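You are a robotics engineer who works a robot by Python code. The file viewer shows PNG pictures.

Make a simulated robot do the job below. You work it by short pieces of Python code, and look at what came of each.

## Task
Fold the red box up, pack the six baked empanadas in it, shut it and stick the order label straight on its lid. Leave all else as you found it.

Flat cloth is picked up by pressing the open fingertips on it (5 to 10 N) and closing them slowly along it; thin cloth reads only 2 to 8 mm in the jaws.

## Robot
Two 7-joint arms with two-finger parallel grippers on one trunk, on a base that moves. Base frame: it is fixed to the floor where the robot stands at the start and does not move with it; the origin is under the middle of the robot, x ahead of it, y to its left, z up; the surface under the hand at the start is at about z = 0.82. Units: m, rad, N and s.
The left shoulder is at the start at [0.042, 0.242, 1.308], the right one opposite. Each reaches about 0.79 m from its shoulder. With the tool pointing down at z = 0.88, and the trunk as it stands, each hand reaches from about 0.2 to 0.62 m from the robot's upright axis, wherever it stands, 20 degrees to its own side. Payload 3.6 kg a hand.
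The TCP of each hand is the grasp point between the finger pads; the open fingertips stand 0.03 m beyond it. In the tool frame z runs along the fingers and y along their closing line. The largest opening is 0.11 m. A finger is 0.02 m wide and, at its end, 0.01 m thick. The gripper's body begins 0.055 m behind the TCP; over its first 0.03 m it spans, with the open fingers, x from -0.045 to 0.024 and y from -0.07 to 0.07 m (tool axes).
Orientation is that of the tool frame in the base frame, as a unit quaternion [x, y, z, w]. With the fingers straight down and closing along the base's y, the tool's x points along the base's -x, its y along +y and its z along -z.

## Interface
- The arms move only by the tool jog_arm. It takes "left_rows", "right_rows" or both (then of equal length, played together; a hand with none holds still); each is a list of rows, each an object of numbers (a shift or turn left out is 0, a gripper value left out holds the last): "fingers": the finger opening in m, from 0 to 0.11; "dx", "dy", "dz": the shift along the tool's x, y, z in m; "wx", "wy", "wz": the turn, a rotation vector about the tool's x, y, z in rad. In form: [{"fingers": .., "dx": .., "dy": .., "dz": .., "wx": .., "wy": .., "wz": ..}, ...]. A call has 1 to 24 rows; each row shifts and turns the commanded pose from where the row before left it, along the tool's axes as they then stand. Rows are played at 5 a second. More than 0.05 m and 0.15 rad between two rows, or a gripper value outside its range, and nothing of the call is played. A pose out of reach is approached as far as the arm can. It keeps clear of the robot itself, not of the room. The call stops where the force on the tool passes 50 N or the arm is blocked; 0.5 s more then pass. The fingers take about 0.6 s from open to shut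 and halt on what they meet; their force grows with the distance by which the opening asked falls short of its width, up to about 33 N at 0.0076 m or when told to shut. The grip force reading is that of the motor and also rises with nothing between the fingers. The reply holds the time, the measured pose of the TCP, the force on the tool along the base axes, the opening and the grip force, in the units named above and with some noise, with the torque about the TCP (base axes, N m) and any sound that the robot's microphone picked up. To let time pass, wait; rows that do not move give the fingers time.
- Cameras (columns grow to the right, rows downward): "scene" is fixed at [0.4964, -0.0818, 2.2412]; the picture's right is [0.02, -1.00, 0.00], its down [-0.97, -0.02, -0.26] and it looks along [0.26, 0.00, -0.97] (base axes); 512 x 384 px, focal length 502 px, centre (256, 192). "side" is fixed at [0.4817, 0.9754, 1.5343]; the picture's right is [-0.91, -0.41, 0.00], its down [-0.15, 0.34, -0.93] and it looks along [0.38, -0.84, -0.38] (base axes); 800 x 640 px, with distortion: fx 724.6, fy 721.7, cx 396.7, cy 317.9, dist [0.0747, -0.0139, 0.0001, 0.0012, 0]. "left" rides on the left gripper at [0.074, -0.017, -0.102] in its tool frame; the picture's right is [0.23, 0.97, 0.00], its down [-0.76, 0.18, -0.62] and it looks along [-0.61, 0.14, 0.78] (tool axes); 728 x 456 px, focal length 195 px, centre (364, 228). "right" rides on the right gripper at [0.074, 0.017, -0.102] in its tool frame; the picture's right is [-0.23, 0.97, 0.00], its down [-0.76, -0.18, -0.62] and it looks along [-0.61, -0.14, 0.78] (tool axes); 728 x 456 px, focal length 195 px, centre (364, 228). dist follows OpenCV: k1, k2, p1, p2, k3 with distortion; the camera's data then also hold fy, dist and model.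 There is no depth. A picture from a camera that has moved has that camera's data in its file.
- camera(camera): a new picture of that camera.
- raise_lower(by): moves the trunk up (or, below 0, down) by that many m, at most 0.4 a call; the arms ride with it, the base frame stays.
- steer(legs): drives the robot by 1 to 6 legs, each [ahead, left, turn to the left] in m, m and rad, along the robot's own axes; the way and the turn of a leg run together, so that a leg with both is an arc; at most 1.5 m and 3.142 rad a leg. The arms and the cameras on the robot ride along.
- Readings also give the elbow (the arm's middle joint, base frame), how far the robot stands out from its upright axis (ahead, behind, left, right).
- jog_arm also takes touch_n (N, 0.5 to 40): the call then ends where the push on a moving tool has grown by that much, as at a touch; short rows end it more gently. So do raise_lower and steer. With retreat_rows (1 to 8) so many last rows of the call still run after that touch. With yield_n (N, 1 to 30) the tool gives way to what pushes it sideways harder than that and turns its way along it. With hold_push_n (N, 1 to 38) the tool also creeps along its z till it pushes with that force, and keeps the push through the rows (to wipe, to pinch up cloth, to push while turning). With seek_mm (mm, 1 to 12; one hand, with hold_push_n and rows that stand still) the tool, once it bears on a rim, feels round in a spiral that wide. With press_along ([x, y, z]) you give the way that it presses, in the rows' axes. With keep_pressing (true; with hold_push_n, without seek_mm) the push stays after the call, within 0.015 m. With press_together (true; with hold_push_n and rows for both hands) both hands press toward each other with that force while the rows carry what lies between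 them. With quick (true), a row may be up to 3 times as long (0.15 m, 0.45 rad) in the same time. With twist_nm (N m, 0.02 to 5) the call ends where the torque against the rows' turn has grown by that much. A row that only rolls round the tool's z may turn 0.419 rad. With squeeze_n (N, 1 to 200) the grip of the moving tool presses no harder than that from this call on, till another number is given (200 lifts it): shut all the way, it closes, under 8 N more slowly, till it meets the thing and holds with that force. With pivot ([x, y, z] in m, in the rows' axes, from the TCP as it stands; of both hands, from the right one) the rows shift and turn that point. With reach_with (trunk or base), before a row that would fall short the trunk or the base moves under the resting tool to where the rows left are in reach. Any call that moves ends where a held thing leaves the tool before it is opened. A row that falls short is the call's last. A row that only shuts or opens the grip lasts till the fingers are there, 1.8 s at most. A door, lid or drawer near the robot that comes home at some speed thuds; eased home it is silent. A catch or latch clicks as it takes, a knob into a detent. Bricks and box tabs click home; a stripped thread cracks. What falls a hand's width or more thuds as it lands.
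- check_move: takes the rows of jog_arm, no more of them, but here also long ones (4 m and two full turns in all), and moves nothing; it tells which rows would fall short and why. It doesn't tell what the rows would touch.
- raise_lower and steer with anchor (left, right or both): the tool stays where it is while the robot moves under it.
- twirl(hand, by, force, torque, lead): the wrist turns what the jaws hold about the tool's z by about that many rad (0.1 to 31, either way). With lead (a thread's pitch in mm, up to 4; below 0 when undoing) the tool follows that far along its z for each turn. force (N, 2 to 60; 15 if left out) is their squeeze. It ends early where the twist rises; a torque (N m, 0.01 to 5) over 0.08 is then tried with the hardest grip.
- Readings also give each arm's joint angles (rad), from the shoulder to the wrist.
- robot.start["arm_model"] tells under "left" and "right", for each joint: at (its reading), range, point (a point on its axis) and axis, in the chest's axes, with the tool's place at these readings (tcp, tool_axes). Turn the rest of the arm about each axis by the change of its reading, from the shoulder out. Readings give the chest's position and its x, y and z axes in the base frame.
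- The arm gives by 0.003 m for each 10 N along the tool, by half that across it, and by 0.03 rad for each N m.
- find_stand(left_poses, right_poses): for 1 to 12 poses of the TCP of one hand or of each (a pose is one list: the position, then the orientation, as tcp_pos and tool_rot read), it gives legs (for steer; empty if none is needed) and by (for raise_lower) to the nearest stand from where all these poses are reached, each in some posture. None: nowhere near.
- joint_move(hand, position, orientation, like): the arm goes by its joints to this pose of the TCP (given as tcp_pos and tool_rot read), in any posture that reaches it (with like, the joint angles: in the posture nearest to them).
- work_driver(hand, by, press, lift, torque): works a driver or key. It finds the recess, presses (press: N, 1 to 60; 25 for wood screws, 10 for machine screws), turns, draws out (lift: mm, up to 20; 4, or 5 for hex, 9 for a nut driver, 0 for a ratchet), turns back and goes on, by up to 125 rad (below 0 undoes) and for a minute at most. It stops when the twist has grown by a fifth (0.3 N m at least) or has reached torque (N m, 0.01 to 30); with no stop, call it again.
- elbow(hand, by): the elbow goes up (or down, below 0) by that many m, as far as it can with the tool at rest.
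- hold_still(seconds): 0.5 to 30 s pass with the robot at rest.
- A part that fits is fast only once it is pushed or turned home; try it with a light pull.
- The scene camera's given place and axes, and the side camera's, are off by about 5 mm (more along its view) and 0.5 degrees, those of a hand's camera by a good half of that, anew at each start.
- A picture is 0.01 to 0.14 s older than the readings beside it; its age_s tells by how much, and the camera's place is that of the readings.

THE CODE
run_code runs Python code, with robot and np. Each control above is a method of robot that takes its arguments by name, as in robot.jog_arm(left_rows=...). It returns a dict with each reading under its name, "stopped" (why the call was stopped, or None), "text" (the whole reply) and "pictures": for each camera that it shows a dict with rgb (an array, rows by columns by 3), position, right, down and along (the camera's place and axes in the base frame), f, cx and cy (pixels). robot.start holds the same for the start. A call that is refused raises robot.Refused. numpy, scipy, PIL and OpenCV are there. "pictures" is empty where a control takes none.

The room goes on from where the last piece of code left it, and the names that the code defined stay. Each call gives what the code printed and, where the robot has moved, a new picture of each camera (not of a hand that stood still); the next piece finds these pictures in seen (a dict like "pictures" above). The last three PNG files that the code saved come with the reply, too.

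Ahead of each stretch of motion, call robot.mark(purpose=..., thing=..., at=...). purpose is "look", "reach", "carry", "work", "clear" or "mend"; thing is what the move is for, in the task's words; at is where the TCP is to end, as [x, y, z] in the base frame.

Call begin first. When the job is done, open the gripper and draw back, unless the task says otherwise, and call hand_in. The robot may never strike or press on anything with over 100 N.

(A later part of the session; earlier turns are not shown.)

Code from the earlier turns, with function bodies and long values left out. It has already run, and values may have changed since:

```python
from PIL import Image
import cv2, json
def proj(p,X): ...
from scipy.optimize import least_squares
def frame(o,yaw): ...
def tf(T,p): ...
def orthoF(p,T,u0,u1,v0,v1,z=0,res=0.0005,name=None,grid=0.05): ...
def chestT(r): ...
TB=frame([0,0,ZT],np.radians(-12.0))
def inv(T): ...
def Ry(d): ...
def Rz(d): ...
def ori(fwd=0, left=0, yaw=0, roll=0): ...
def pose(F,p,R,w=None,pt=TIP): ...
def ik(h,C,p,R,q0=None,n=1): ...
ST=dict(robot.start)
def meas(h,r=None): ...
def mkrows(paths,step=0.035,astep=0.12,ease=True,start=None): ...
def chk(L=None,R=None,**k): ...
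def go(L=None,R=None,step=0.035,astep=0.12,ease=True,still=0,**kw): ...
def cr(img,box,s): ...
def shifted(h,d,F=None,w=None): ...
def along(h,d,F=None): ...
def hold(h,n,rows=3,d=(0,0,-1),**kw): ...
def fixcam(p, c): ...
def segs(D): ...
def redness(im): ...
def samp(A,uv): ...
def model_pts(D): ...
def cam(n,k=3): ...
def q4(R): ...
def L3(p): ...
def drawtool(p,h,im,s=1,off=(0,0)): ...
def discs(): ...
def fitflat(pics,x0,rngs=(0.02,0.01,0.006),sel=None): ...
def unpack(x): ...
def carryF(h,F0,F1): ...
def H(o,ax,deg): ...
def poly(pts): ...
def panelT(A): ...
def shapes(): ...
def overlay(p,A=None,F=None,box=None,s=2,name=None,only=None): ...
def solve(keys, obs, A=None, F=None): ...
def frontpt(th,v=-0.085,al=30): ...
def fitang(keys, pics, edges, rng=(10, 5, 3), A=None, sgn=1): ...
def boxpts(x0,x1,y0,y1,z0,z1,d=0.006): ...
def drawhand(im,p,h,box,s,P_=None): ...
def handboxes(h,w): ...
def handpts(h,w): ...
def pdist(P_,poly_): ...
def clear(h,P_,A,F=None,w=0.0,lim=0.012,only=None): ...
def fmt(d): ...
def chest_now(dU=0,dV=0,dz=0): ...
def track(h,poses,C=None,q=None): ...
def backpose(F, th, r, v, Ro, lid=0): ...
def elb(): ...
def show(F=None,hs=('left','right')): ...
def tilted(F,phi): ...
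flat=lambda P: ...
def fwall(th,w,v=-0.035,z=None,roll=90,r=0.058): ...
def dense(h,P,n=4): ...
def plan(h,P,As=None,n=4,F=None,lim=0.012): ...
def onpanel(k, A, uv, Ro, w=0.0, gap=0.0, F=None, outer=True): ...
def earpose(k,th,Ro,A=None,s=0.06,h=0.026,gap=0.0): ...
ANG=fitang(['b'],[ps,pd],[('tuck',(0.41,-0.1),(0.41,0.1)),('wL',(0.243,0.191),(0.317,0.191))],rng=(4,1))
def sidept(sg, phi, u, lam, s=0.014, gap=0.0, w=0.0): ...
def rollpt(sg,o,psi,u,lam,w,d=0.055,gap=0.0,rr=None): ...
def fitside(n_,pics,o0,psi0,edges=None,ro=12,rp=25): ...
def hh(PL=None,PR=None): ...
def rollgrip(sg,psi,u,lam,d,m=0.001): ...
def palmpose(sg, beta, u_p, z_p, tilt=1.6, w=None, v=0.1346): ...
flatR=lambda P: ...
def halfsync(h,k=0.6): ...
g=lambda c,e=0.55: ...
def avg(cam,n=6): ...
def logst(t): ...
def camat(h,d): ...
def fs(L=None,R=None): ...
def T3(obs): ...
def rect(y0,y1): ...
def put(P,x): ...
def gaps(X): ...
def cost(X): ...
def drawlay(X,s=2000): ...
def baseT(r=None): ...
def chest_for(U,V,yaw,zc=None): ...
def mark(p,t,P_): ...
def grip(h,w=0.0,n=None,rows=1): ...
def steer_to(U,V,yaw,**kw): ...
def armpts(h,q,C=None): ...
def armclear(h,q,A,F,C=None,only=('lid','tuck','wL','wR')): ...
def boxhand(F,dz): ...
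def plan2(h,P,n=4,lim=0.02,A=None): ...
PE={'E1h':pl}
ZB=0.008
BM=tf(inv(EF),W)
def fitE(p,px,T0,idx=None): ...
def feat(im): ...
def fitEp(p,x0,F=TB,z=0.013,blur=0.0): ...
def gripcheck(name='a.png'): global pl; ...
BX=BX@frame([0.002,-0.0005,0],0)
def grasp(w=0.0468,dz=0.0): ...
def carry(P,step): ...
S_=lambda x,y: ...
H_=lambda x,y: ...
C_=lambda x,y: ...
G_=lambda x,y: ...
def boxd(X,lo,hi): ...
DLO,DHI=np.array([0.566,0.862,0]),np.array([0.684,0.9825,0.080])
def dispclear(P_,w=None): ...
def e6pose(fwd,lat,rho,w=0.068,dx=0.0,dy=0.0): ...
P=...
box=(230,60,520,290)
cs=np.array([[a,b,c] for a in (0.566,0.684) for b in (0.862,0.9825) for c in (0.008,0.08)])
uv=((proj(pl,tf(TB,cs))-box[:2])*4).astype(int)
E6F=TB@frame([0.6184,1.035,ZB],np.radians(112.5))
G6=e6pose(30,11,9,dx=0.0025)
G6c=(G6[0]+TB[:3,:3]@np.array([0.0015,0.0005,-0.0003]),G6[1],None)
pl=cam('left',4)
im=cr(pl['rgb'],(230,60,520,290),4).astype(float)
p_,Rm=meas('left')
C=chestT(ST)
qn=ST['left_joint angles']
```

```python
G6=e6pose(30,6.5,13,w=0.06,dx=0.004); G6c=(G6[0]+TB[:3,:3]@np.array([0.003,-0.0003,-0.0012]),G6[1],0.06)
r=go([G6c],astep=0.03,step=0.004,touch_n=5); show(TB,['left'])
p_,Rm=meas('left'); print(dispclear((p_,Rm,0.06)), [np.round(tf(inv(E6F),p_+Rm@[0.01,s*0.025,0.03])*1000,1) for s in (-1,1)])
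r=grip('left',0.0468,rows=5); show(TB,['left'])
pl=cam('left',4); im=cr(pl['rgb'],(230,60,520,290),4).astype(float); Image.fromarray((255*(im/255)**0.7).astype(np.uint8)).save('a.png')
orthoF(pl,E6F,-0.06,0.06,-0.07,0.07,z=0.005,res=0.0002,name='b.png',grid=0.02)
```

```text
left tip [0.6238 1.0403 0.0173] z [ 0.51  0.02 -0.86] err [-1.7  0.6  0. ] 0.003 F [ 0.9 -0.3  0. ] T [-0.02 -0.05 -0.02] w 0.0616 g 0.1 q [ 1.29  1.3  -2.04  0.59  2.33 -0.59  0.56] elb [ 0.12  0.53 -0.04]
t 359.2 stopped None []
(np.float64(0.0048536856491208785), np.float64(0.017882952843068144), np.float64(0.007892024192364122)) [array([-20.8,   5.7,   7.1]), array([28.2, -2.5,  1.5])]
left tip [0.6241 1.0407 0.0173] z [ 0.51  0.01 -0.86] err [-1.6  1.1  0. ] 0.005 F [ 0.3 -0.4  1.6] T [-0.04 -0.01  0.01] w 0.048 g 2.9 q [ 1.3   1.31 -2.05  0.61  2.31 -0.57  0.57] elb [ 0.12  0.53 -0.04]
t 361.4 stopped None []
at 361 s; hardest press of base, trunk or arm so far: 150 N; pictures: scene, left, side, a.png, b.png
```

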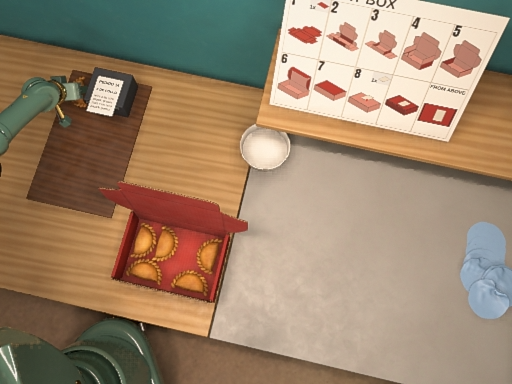

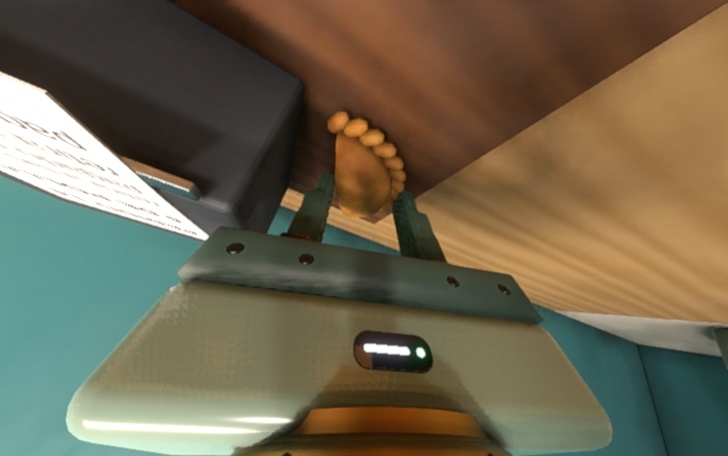

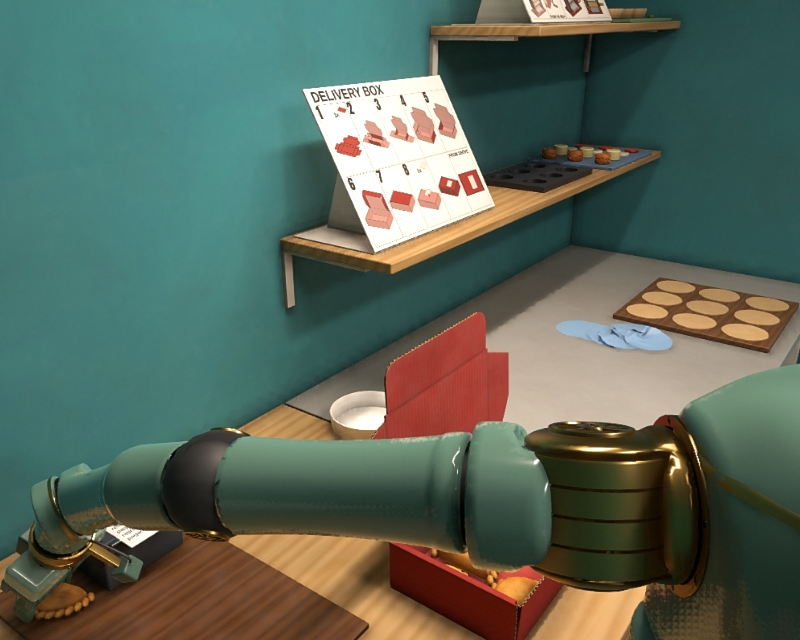

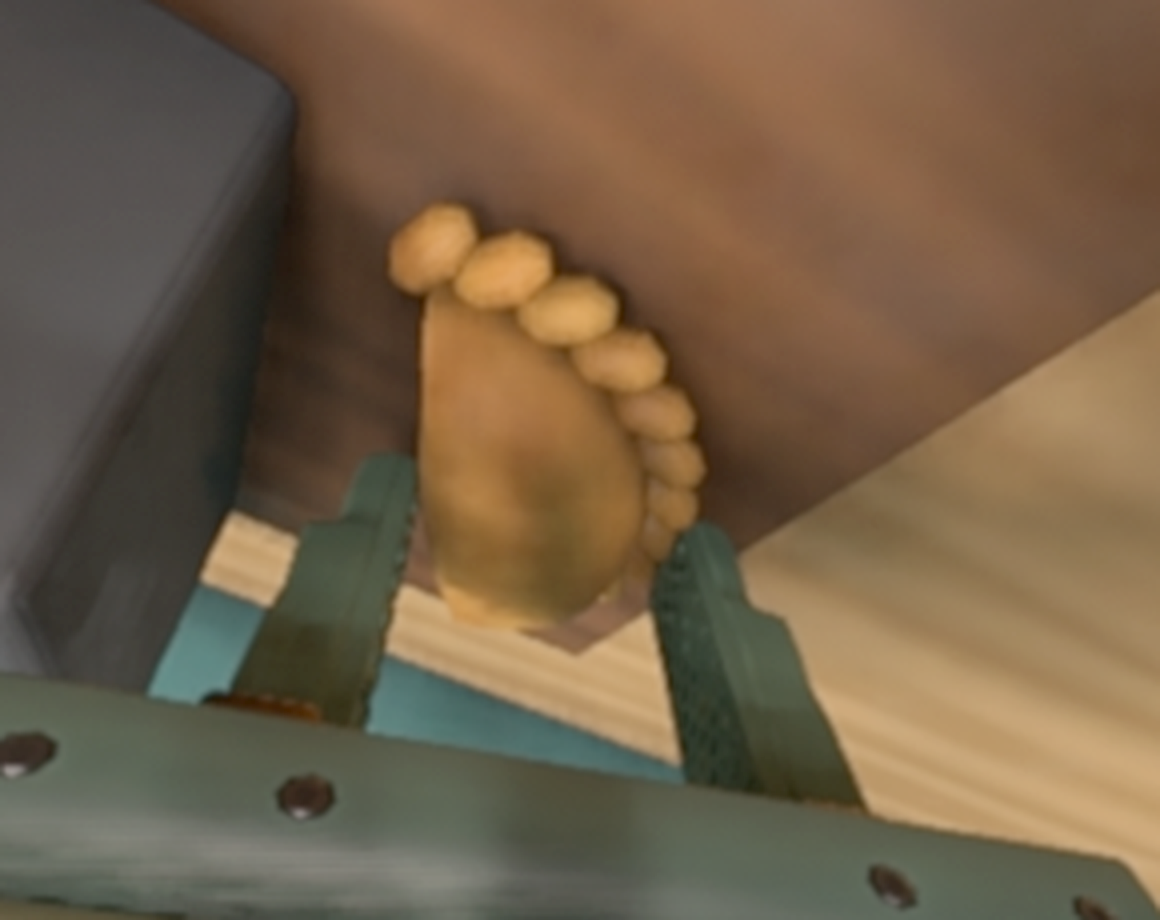

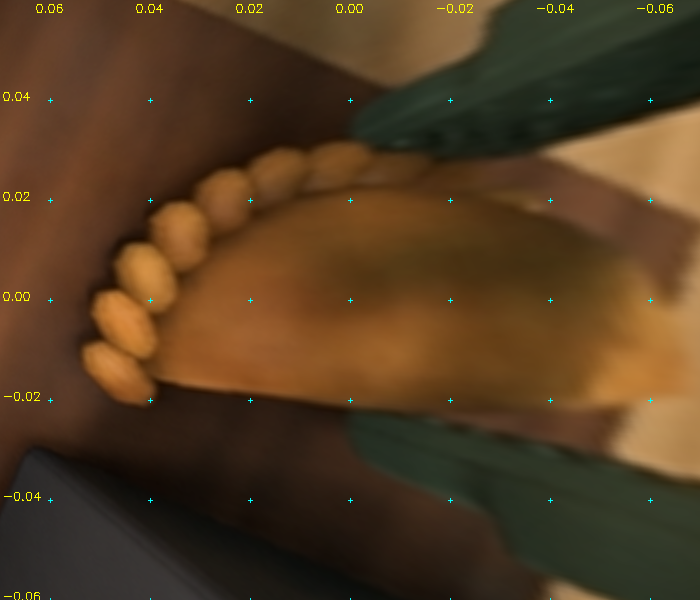

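```python
def T44(P_): return np.block([[P_[1],P_[0][:,None]],[np.zeros((1,3)),np.ones((1,1))]])
G=inv(E6F@frame([0.0045,0,0],0))@T44(meas('left'))
def epose(F,p,ang,pitch=0):
    T=F@frame(p,0); T[:3,:3]=T[:3,:3]@Rz(ang-90)@Ry(pitch)@Rz(90); T=T@G; return (T[:3,3],T[:3,:3],None)
P=[epose(TB,[0.605,1.04,ZB+0.009],112),epose(TB,[0.55,1.032,ZB+0.016],108)]
P2=[epose(TB,[0.42,0.985,0.06],100,7),epose(TB,[0.24,0.885,0.108],92,19),epose(BX,[0.02,0.11,0.112],90,17),epose(BX,[0.03,-0.02,0.085],90,6),epose(BX,[0.0355,-0.026,0.05],90,1),epose(BX,[0.0365,-0.0275,0.0125],90,0)]
print([np.round(dispclear(x,0.048),3) for x in dense('left',P,2)]); plan2('left',P+P2,lim=0.015); chk(P+P2)
mark('carry','empanada',P2[-1])
r=go(P,step=[0.01,0.02]); show(TB,['left'])
pl=cam('left',4); im=cr(pl['rgb'],(230,60,520,290),4).astype(float); Image.fromarray((255*(im/255)**0.7).astype(np.uint8)).save('a.png')
```

```text
[array([0.01 , 0.02 , 0.013]), array([0.014, 0.023, 0.017]), array([0.013, 0.023, 0.021]), array([0.017, 0.029, 0.024])]
0 tip [0.612 1.041 0.026] e 0.0001 [ 1.42  1.39 -2.12  0.78  2.11 -0.55  0.72] elb [ 0.1   0.54 -0.03] arm 204 {'fin:table': 11}
1 tip [0.557 1.033 0.033] e 0.0001 [ 1.61  1.64 -2.13  1.23  1.54 -0.6   1.12] elb [ 0.02  0.55 -0.01] arm 226 {}
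2 tip [0.429 0.985 0.068] e 0.0001 [ 1.63  1.96 -1.94  1.85  1.4  -0.95  1.35] elb [-0.07  0.54 -0.02] arm 166 {}
3 tip [0.25  0.884 0.114] e 0.0000 [ 1.56  1.98 -1.76  2.45  1.57 -1.34  1.8 ] elb [-0.08  0.54 -0.  ] arm 97 {}
4 tip [0.217 0.723 0.119] e 0.0000 [ 1.58  1.34 -1.7   2.36  1.58 -1.6   2.4 ] elb [ 0.12  0.54 -0.  ] arm 67 {}
5 tip [0.225 0.593 0.094] e 0.0000 [ 1.55  0.86 -1.74  2.01  1.45 -1.72  2.61] elb [ 0.25  0.46 -0.01] arm 64 {}
6 tip [0.23  0.587 0.059] e 0.0000 [ 1.48  0.79 -1.79  1.95  1.3  -1.72  2.67] elb [ 0.26  0.44 -0.03] arm 63 {}
7 tip [0.231 0.586 0.022] e 0.0000 [ 1.41  0.75 -1.81  1.88  1.19 -1.66  2.67] elb [ 0.26  0.43 -0.05] arm 56 {'fin:table': 13, 'fin:base': 10, 'cam:f': 8}
check: every row is in reach
left tip [0.6161 1.0425 0.0246] z [ 0.51  0.02 -0.86] err [0. 0. 0.] 0.0 F [-0.3 -0.1  0.1] T [-0.01 -0.01  0.02] w 0.0524 g 0.0 q [ 1.39  1.37 -2.1   0.73  2.16 -0.56  0.69] elb [ 0.1   0.54 -0.03]
t 362.5 stopped stopped in row 4 (left hand): the held thing left the tool; the commanded pose is now the measured one ['stopped in row 4 (left hand): the held thing left the tool; the commanded pose is now the measured one']
at 362 s; hardest press of base, trunk or arm so far: 150 N; pictures: scene, left, side, a.png
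```

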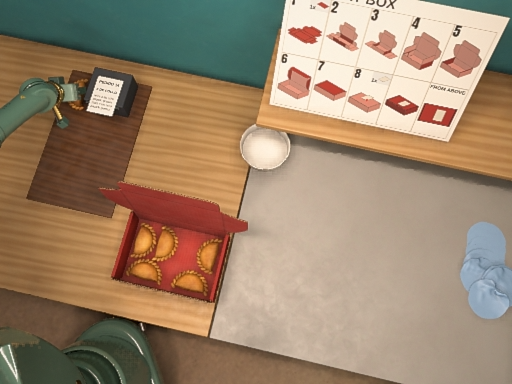

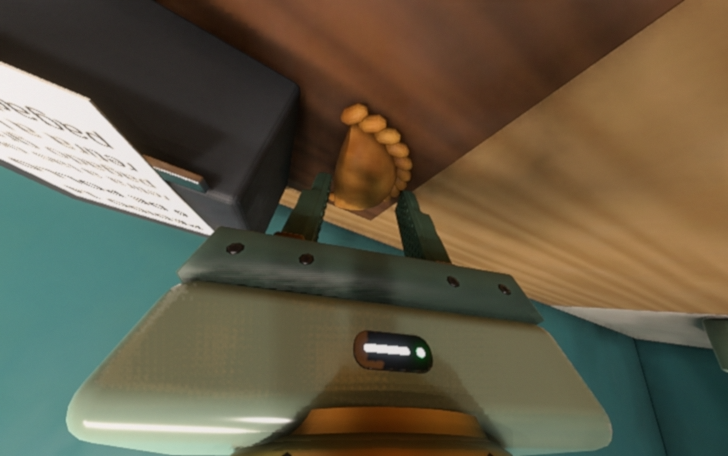

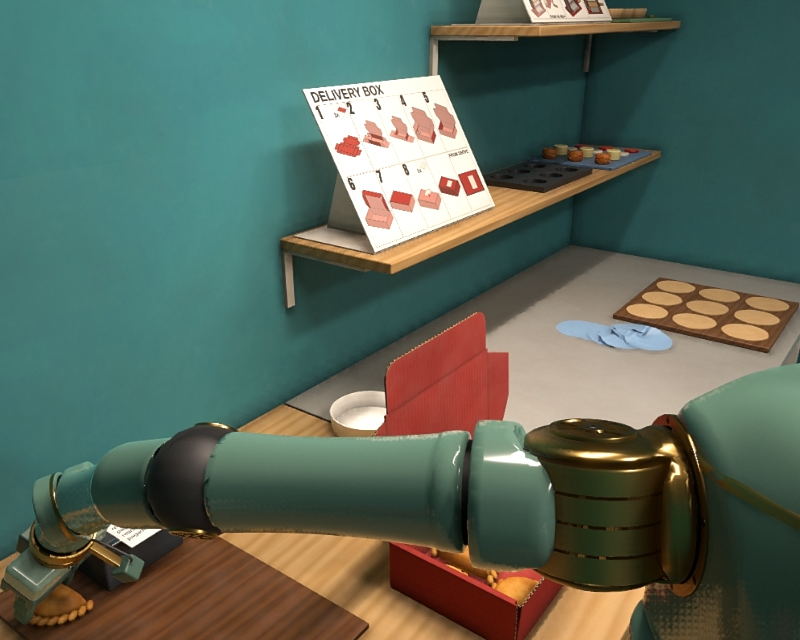

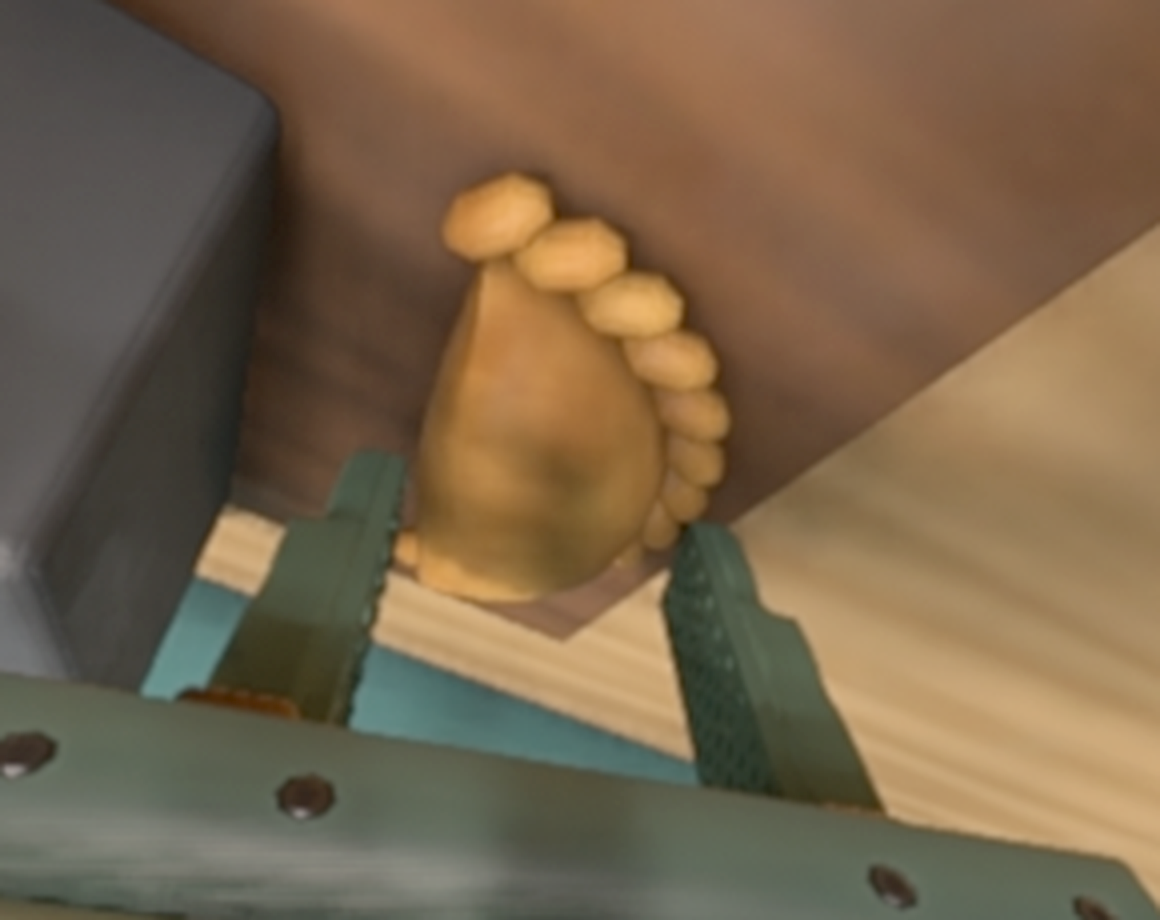

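```python
pl=cam('left',8); PE['E6b']=pl
px=np.array([(497,217),(572,255),(632,304),(673,361),(697,413),(697,460),(683,498),(660,528)])/4+[230,60]
def fit2(p,px,idx,x0,F=TB,z=0.013,sx=True):
    s=least_squares(lambda x:(proj(p,tf(F,np.c_[put(BM[idx,:2]*[x[3] if sx else 1,1],x[:3]),np.full(len(idx),z)]))-px).ravel(),list(x0)+[1.0]); print(np.round(s.x[:2],4),round(np.degrees(s.x[2]),1),round(s.x[3],3),np.abs(s.fun).max()); return s.x
x=fit2(pl,px,list(range(8)),[0.615,1.04,1.8])
im=orthoF(pl,TB,0.52,0.72,0.93,1.11,z=0.013,res=0.00025,grid=0.02)
for u,v in put(BM[:,:2]*[x[3],1],x[:3]): cv2.circle(im,(int((1.11-v)/0.00025),int((0.72-u)/0.00025)),4,(0,0,255),-1)
Image.fromarray(im).save('a.png')
```

```text
[0.6106 1.0444] 100.8 0.948 0.7363116103362017
at 362 s; hardest press of base, trunk or arm so far: 150 N; pictures: a.png
```

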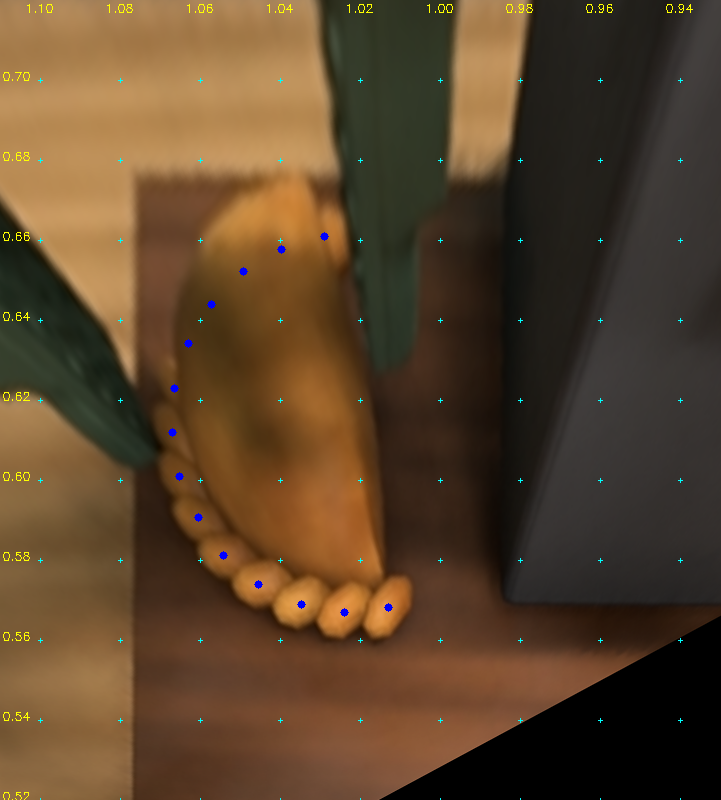

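```python
E6F=TB@frame([0.6106,1.0444,ZB],np.radians(100.8))
G6=e6pose(29,3,11,w=0.066,dx=0.0,dy=0.001); print(dispclear(G6)); G6c=(G6[0]+TB[:3,:3]@np.array([0.0,0,-0.0003]),G6[1],0.066)
mark('mend','empanada',G6c)
r=grip('left',0.066)
r=go([G6c],astep=0.03,step=0.004,touch_n=5); show(TB,['left'])
p_,Rm=meas('left'); print(dispclear((p_,Rm,0.066)), [np.round(tf(inv(E6F),p_+Rm@[0.01,s*0.025,0.03])*1000,1) for s in (-1,1)])
r=grip('left',0.0,6,rows=6); show(TB,['left'])
pl=cam('left',4); im=cr(pl['rgb'],(230,60,520,290),4).astype(float); Image.fromarray((255*(im/255)**0.7).astype(np.uint8)).save('a.png')
```

```text
(np.float64(0.005553753985329593), np.float64(0.020771798287935517), np.float64(0.009000000000000008))
left tip [0.6154 1.0452 0.0158] z [ 0.49  0.05 -0.87] err [ 0.  -0.2  0. ] 0.004 F [ 0.1  0.4 -0.8] T [ 0.03 -0.01  0.03] w 0.0656 g 0.1 q [ 1.34  1.32 -2.08  0.66  2.21 -0.6   0.63] elb [ 0.11  0.54 -0.04]
t 364.3 stopped None []
(np.float64(0.005006217866937265), np.float64(0.02037763434179085), np.float64(0.008862122303775921)) [array([-25.4,   3.8,   4.2]), array([24.5,  4. ,  1.7])]
left tip [0.6154 1.0447 0.0158] z [ 0.48  0.05 -0.87] err [ 0.1 -0.6  0. ] 0.005 F [1.  0.2 1.1] T [-0.03 -0.03  0.  ] w 0.046 g 4.3 q [ 1.33  1.32 -2.08  0.66  2.22 -0.61  0.61] elb [ 0.11  0.53 -0.03]
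t 367.0 stopped None []
at 367 s; hardest press of base, trunk or arm so far: 150 N; pictures: scene, left, side, a.png
```

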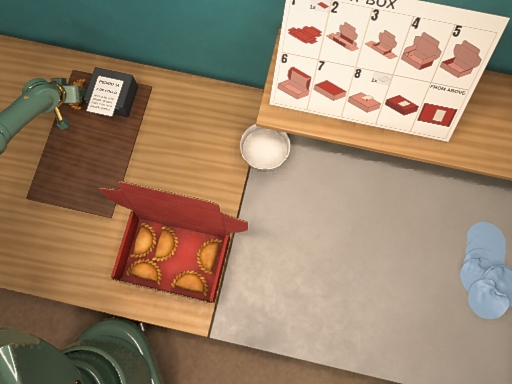

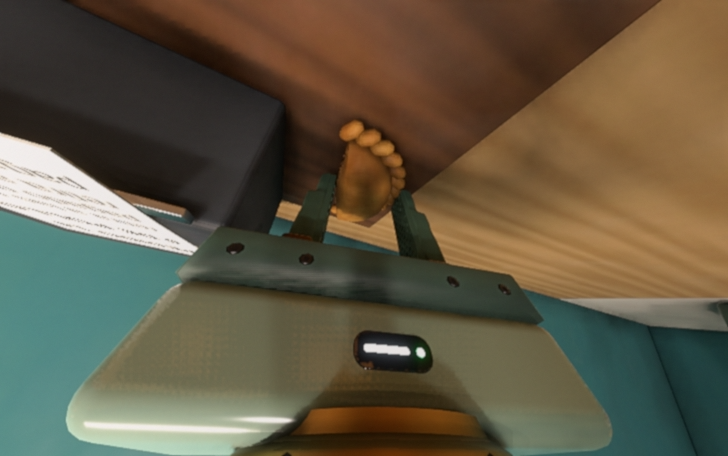

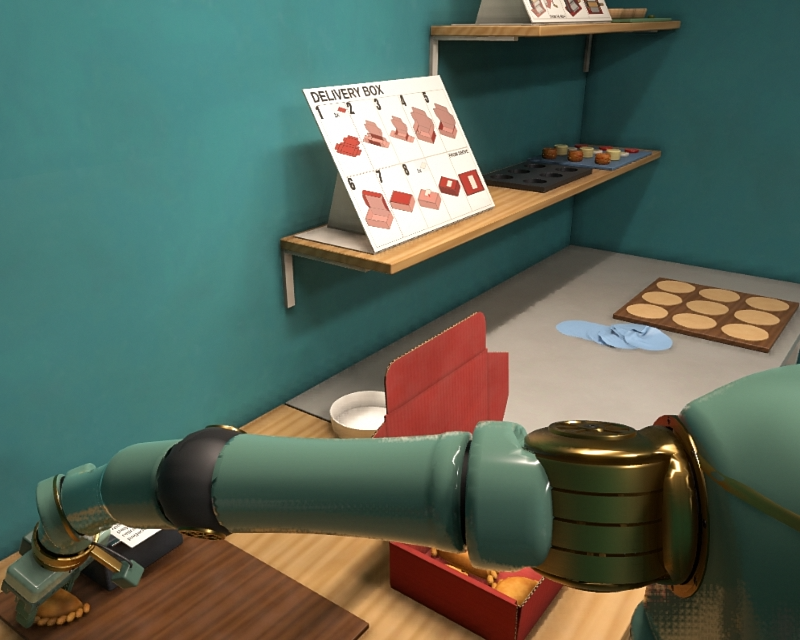

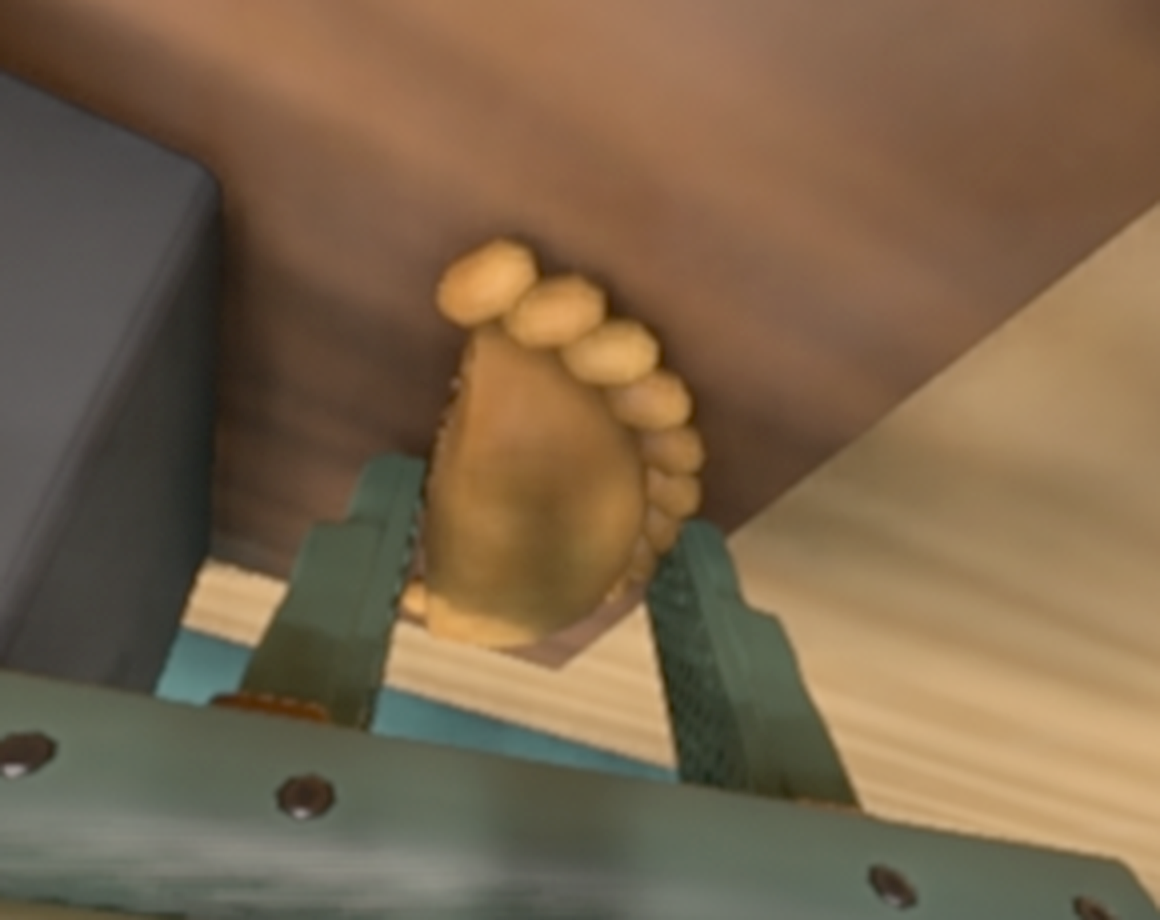

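```python
G=inv(E6F)@T44(meas('left'))
P=[epose(TB,[0.598,1.043,ZB+0.007],101),epose(TB,[0.55,1.032,ZB+0.014],100)]
P2=[epose(TB,[0.42,0.985,0.06],96,7),epose(TB,[0.24,0.885,0.108],91,18),epose(BX,[0.02,0.11,0.112],90,16),epose(BX,[0.03,-0.02,0.085],90,6),epose(BX,[0.0355,-0.0265,0.045],90,2)]
P3=[epose(BX,[0.0365,-0.0275,0.0125],90,1)]
plan2('left',P+P2+P3,lim=0.015); chk(P+P2+P3)
mark('carry','empanada',P3[-1])
r=go(P,step=[0.01,0.02]); show(TB,['left'])
if not r['stopped'] and ST['left_gripper_force']>2.5:
    st=[0.035,0.043,0.043,0.04,0.022]; print(len(mkrows({'left':P2},st)[0]['left']))
    r=go(P2,step=st); show(BX,['left'])
pl=cam('left',4); orthoF(pl,BX,-0.07,0.11,-0.13,0.10,z=0.007,res=0.00025,name='a.png',grid=0.02)
```

```text
0 tip [0.603 1.043 0.023] e 0.0001 [ 1.46  1.4  -2.14  0.83  2.   -0.6   0.8 ] elb [ 0.09  0.55 -0.02] arm 208 {'fin:table': 11}
1 tip [0.555 1.032 0.03 ] e 0.0001 [ 1.62  1.61 -2.14  1.23  1.51 -0.7   1.22] elb [ 0.03  0.55 -0.01] arm 216 {}
2 tip [0.426 0.985 0.067] e 0.0001 [ 1.67  1.9  -1.96  1.86  1.39 -1.14  1.54] elb [-0.06  0.55 -0.02] arm 147 {}
3 tip [0.247 0.884 0.114] e 0.0001 [ 1.61  1.87 -1.78  2.45  1.64 -1.59  2.1 ] elb [-0.05  0.55 -0.01] arm 80 {}
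4 tip [0.214 0.724 0.118] e 0.0000 [ 1.63  1.23 -1.74  2.3   1.74 -1.79  2.64] elb [0.15 0.53 0.  ] arm 69 {}
5 tip [0.223 0.594 0.092] e 0.0000 [ 1.59  0.76 -1.77  1.91  1.64 -1.85  2.78] elb [0.27 0.44 0.  ] arm 59 {}
6 tip [0.228 0.587 0.053] e 0.0000 [ 1.51  0.7  -1.81  1.84  1.49 -1.82  2.8 ] elb [ 0.28  0.42 -0.02] arm 55 {}
7 tip [0.228 0.586 0.02 ] e 0.0000 [ 1.45  0.67 -1.83  1.78  1.39 -1.77  2.8 ] elb [ 0.28  0.41 -0.04] arm 56 {'fin:table': 14, 'fin:base': 11, 'cam:f': 11}
check: every row is in reach
left tip [0.5528 1.0327 0.0293] z [ 0.48  0.04 -0.87] err [-2.   0.4 -0.5] 0.004 F [ 0.5 -0.5 -0.2] T [0.03 0.06 0.  ] w 0.046 g 4.3 q [ 1.59  1.61 -2.11  1.23  1.5  -0.7   1.22] elb [ 0.03  0.55 -0.01]
t 368.4 stopped None []
19
left tip [ 0.0376 -0.0241  0.0531] z [ 0.45 -0.05 -0.89] err [-2.8  3.2  0.6] 0.009 F [-0.3  0.1 -1.2] T [0.02 0.02 0.04] w 0.046 g 3.8 q [ 1.46  0.72 -1.74  1.87  1.48 -1.87  2.81] elb [ 0.27  0.43 -0.03]
t 372.8 stopped None []
at 373 s; hardest press of base, trunk or arm so far: 150 N; pictures: scene, left, side, a.png
```

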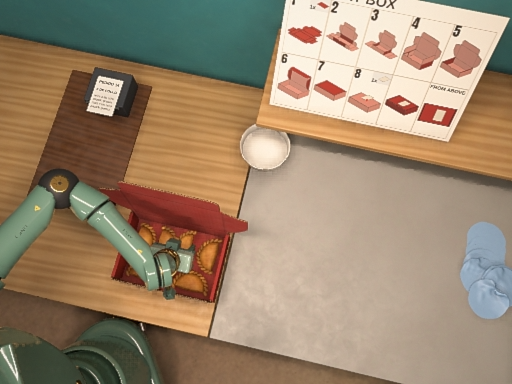

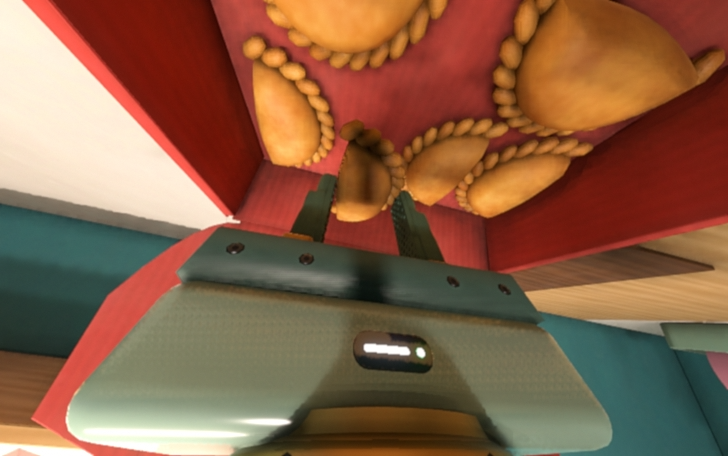

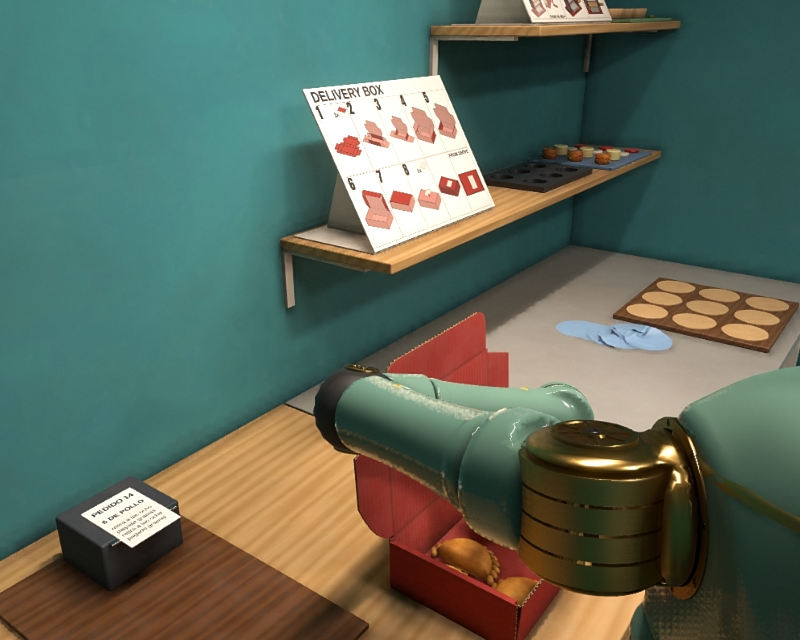

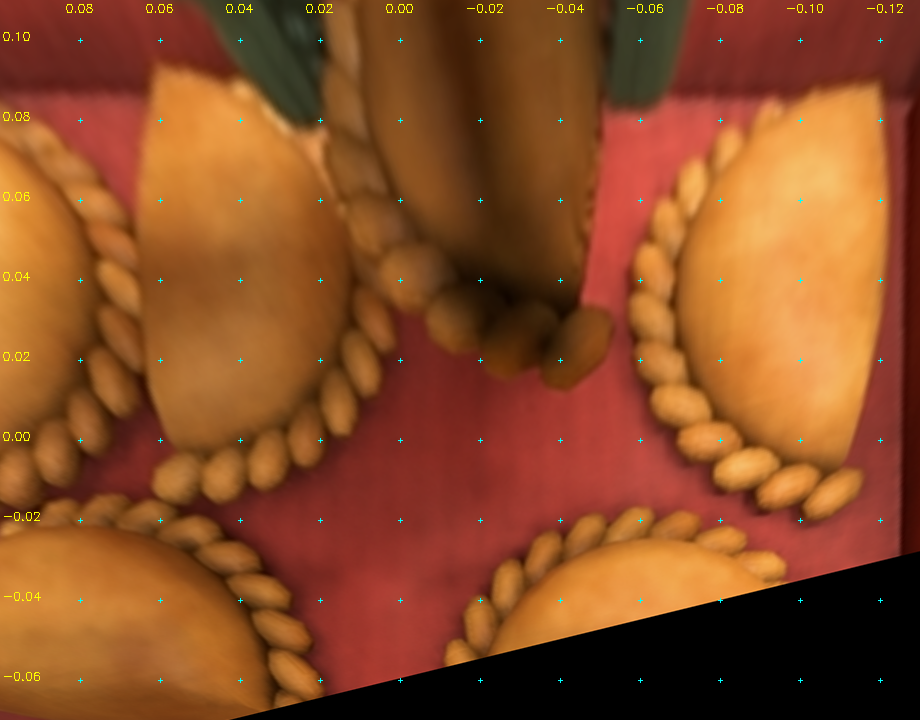

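```python
P3=[epose(BX,[0.0365,-0.0295,0.012],90,1)]
r=go(P3,step=0.008,touch_n=3); show(BX,['left'])
p_,Rm=meas('left'); print(np.round((inv(BX)@T44((p_,Rm))@inv(G))[:3,3],4), clear('left',(p_,Rm,0.046),ANG,lim=0.02))
pl=cam('left',4); orthoF(pl,BX,-0.07,0.11,-0.13,0.10,z=0.012,res=0.00025,name='a.png',grid=0.02)
```

```text
left tip [ 0.0383 -0.0284  0.0198] z [ 0.46 -0.04 -0.89] err [-3.   1.7  0.2] 0.013 F [-0.2 -0.5 -0.3] T [-0.02 -0.    0.01] w 0.0457 g 4.5 q [ 1.4   0.68 -1.76  1.79  1.39 -1.82  2.79] elb [ 0.28  0.41 -0.05]
t 374.7 stopped None []
[ 0.0334 -0.0277  0.0122] {'fin:table': np.float64(0.013742309477341896), 'fin:base': np.float64(0.010942309477341896), 'cam:f': np.float64(0.013065655514336152)}
at 375 s; hardest press of base, trunk or arm so far: 150 N; pictures: scene, left, side, a.png
```

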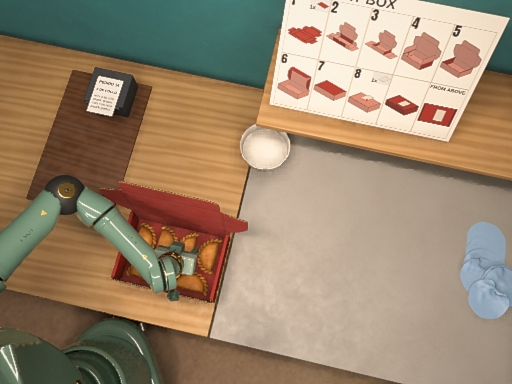

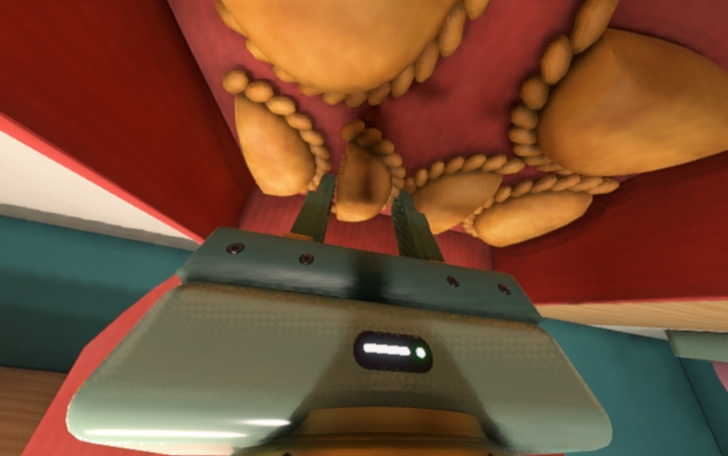

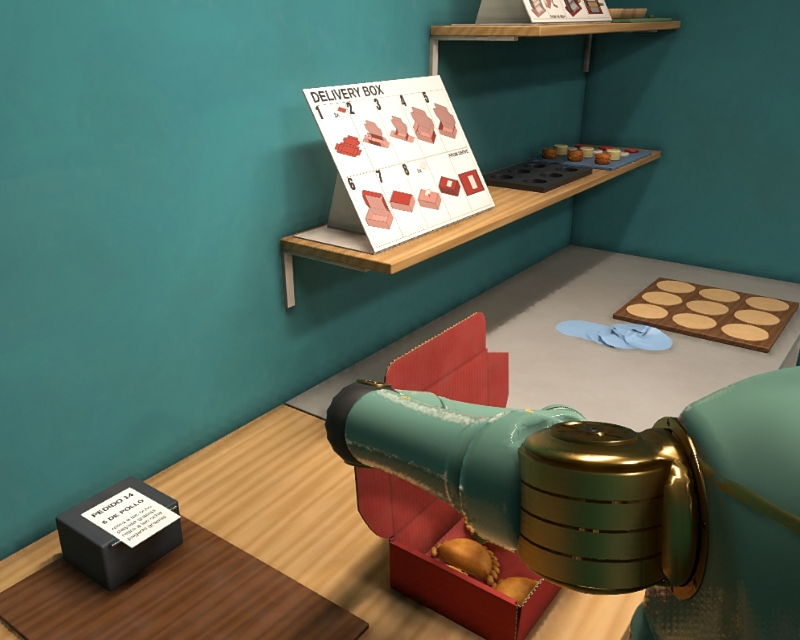

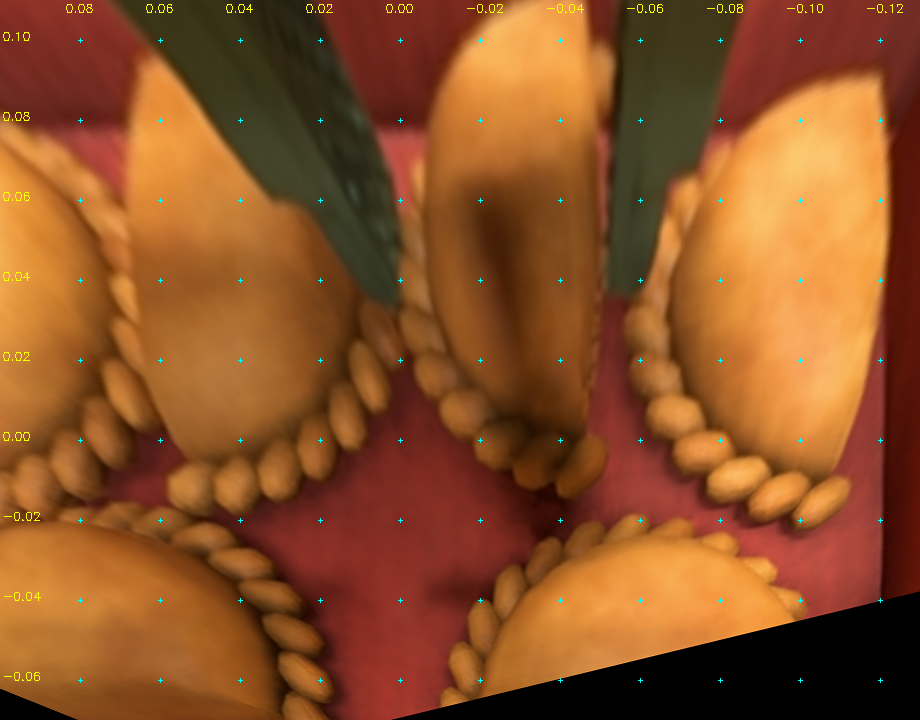

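```python
r=go([shifted('left',[0.001,-0.002,-0.001])],ease=False)
Pend=pose(BX,[0.0,-0.01,0.105],ori(18,0,0,-8)); mark('clear','empanada',Pend)
r=grip('left',0.056,rows=2); show(BX,['left'])
r=go([shifted('left',[-0.006,0,0.028]),Pend],step=[0.014,0.03]); show(BX,['left'])
pl=cam('left',6); PE['packed']=pl; orthoF(pl,BX,-0.11,0.11,-0.15,0.15,z=0.007,res=0.00025,name='a.png',grid=0.02)
```

```text
left tip [ 0.0394 -0.0309  0.0189] z [ 0.46 -0.04 -0.89] err [-2.9  1.3  0.3] 0.013 F [-0.  -0.3 -0.2] T [-0.01 -0.    0.01] w 0.0558 g 0.0 q [ 1.4   0.68 -1.75  1.78  1.39 -1.81  2.78] elb [ 0.28  0.42 -0.05]
t 376.0 stopped None []
left tip [-0.0022 -0.0081  0.1049] z [ 0.31  0.   -0.95] err [-2.2  1.9 -0. ] 0.008 F [-0.3 -0.3 -0.1] T [-0.01  0.01  0.01] w 0.0558 g 0.0 q [ 1.58  0.76 -1.69  1.98  1.81 -1.97  2.7 ] elb [0.27 0.44 0.  ]
t 377.7 stopped None []
at 378 s; hardest press of base, trunk or arm so far: 150 N; pictures: scene, left, side, a.png
```

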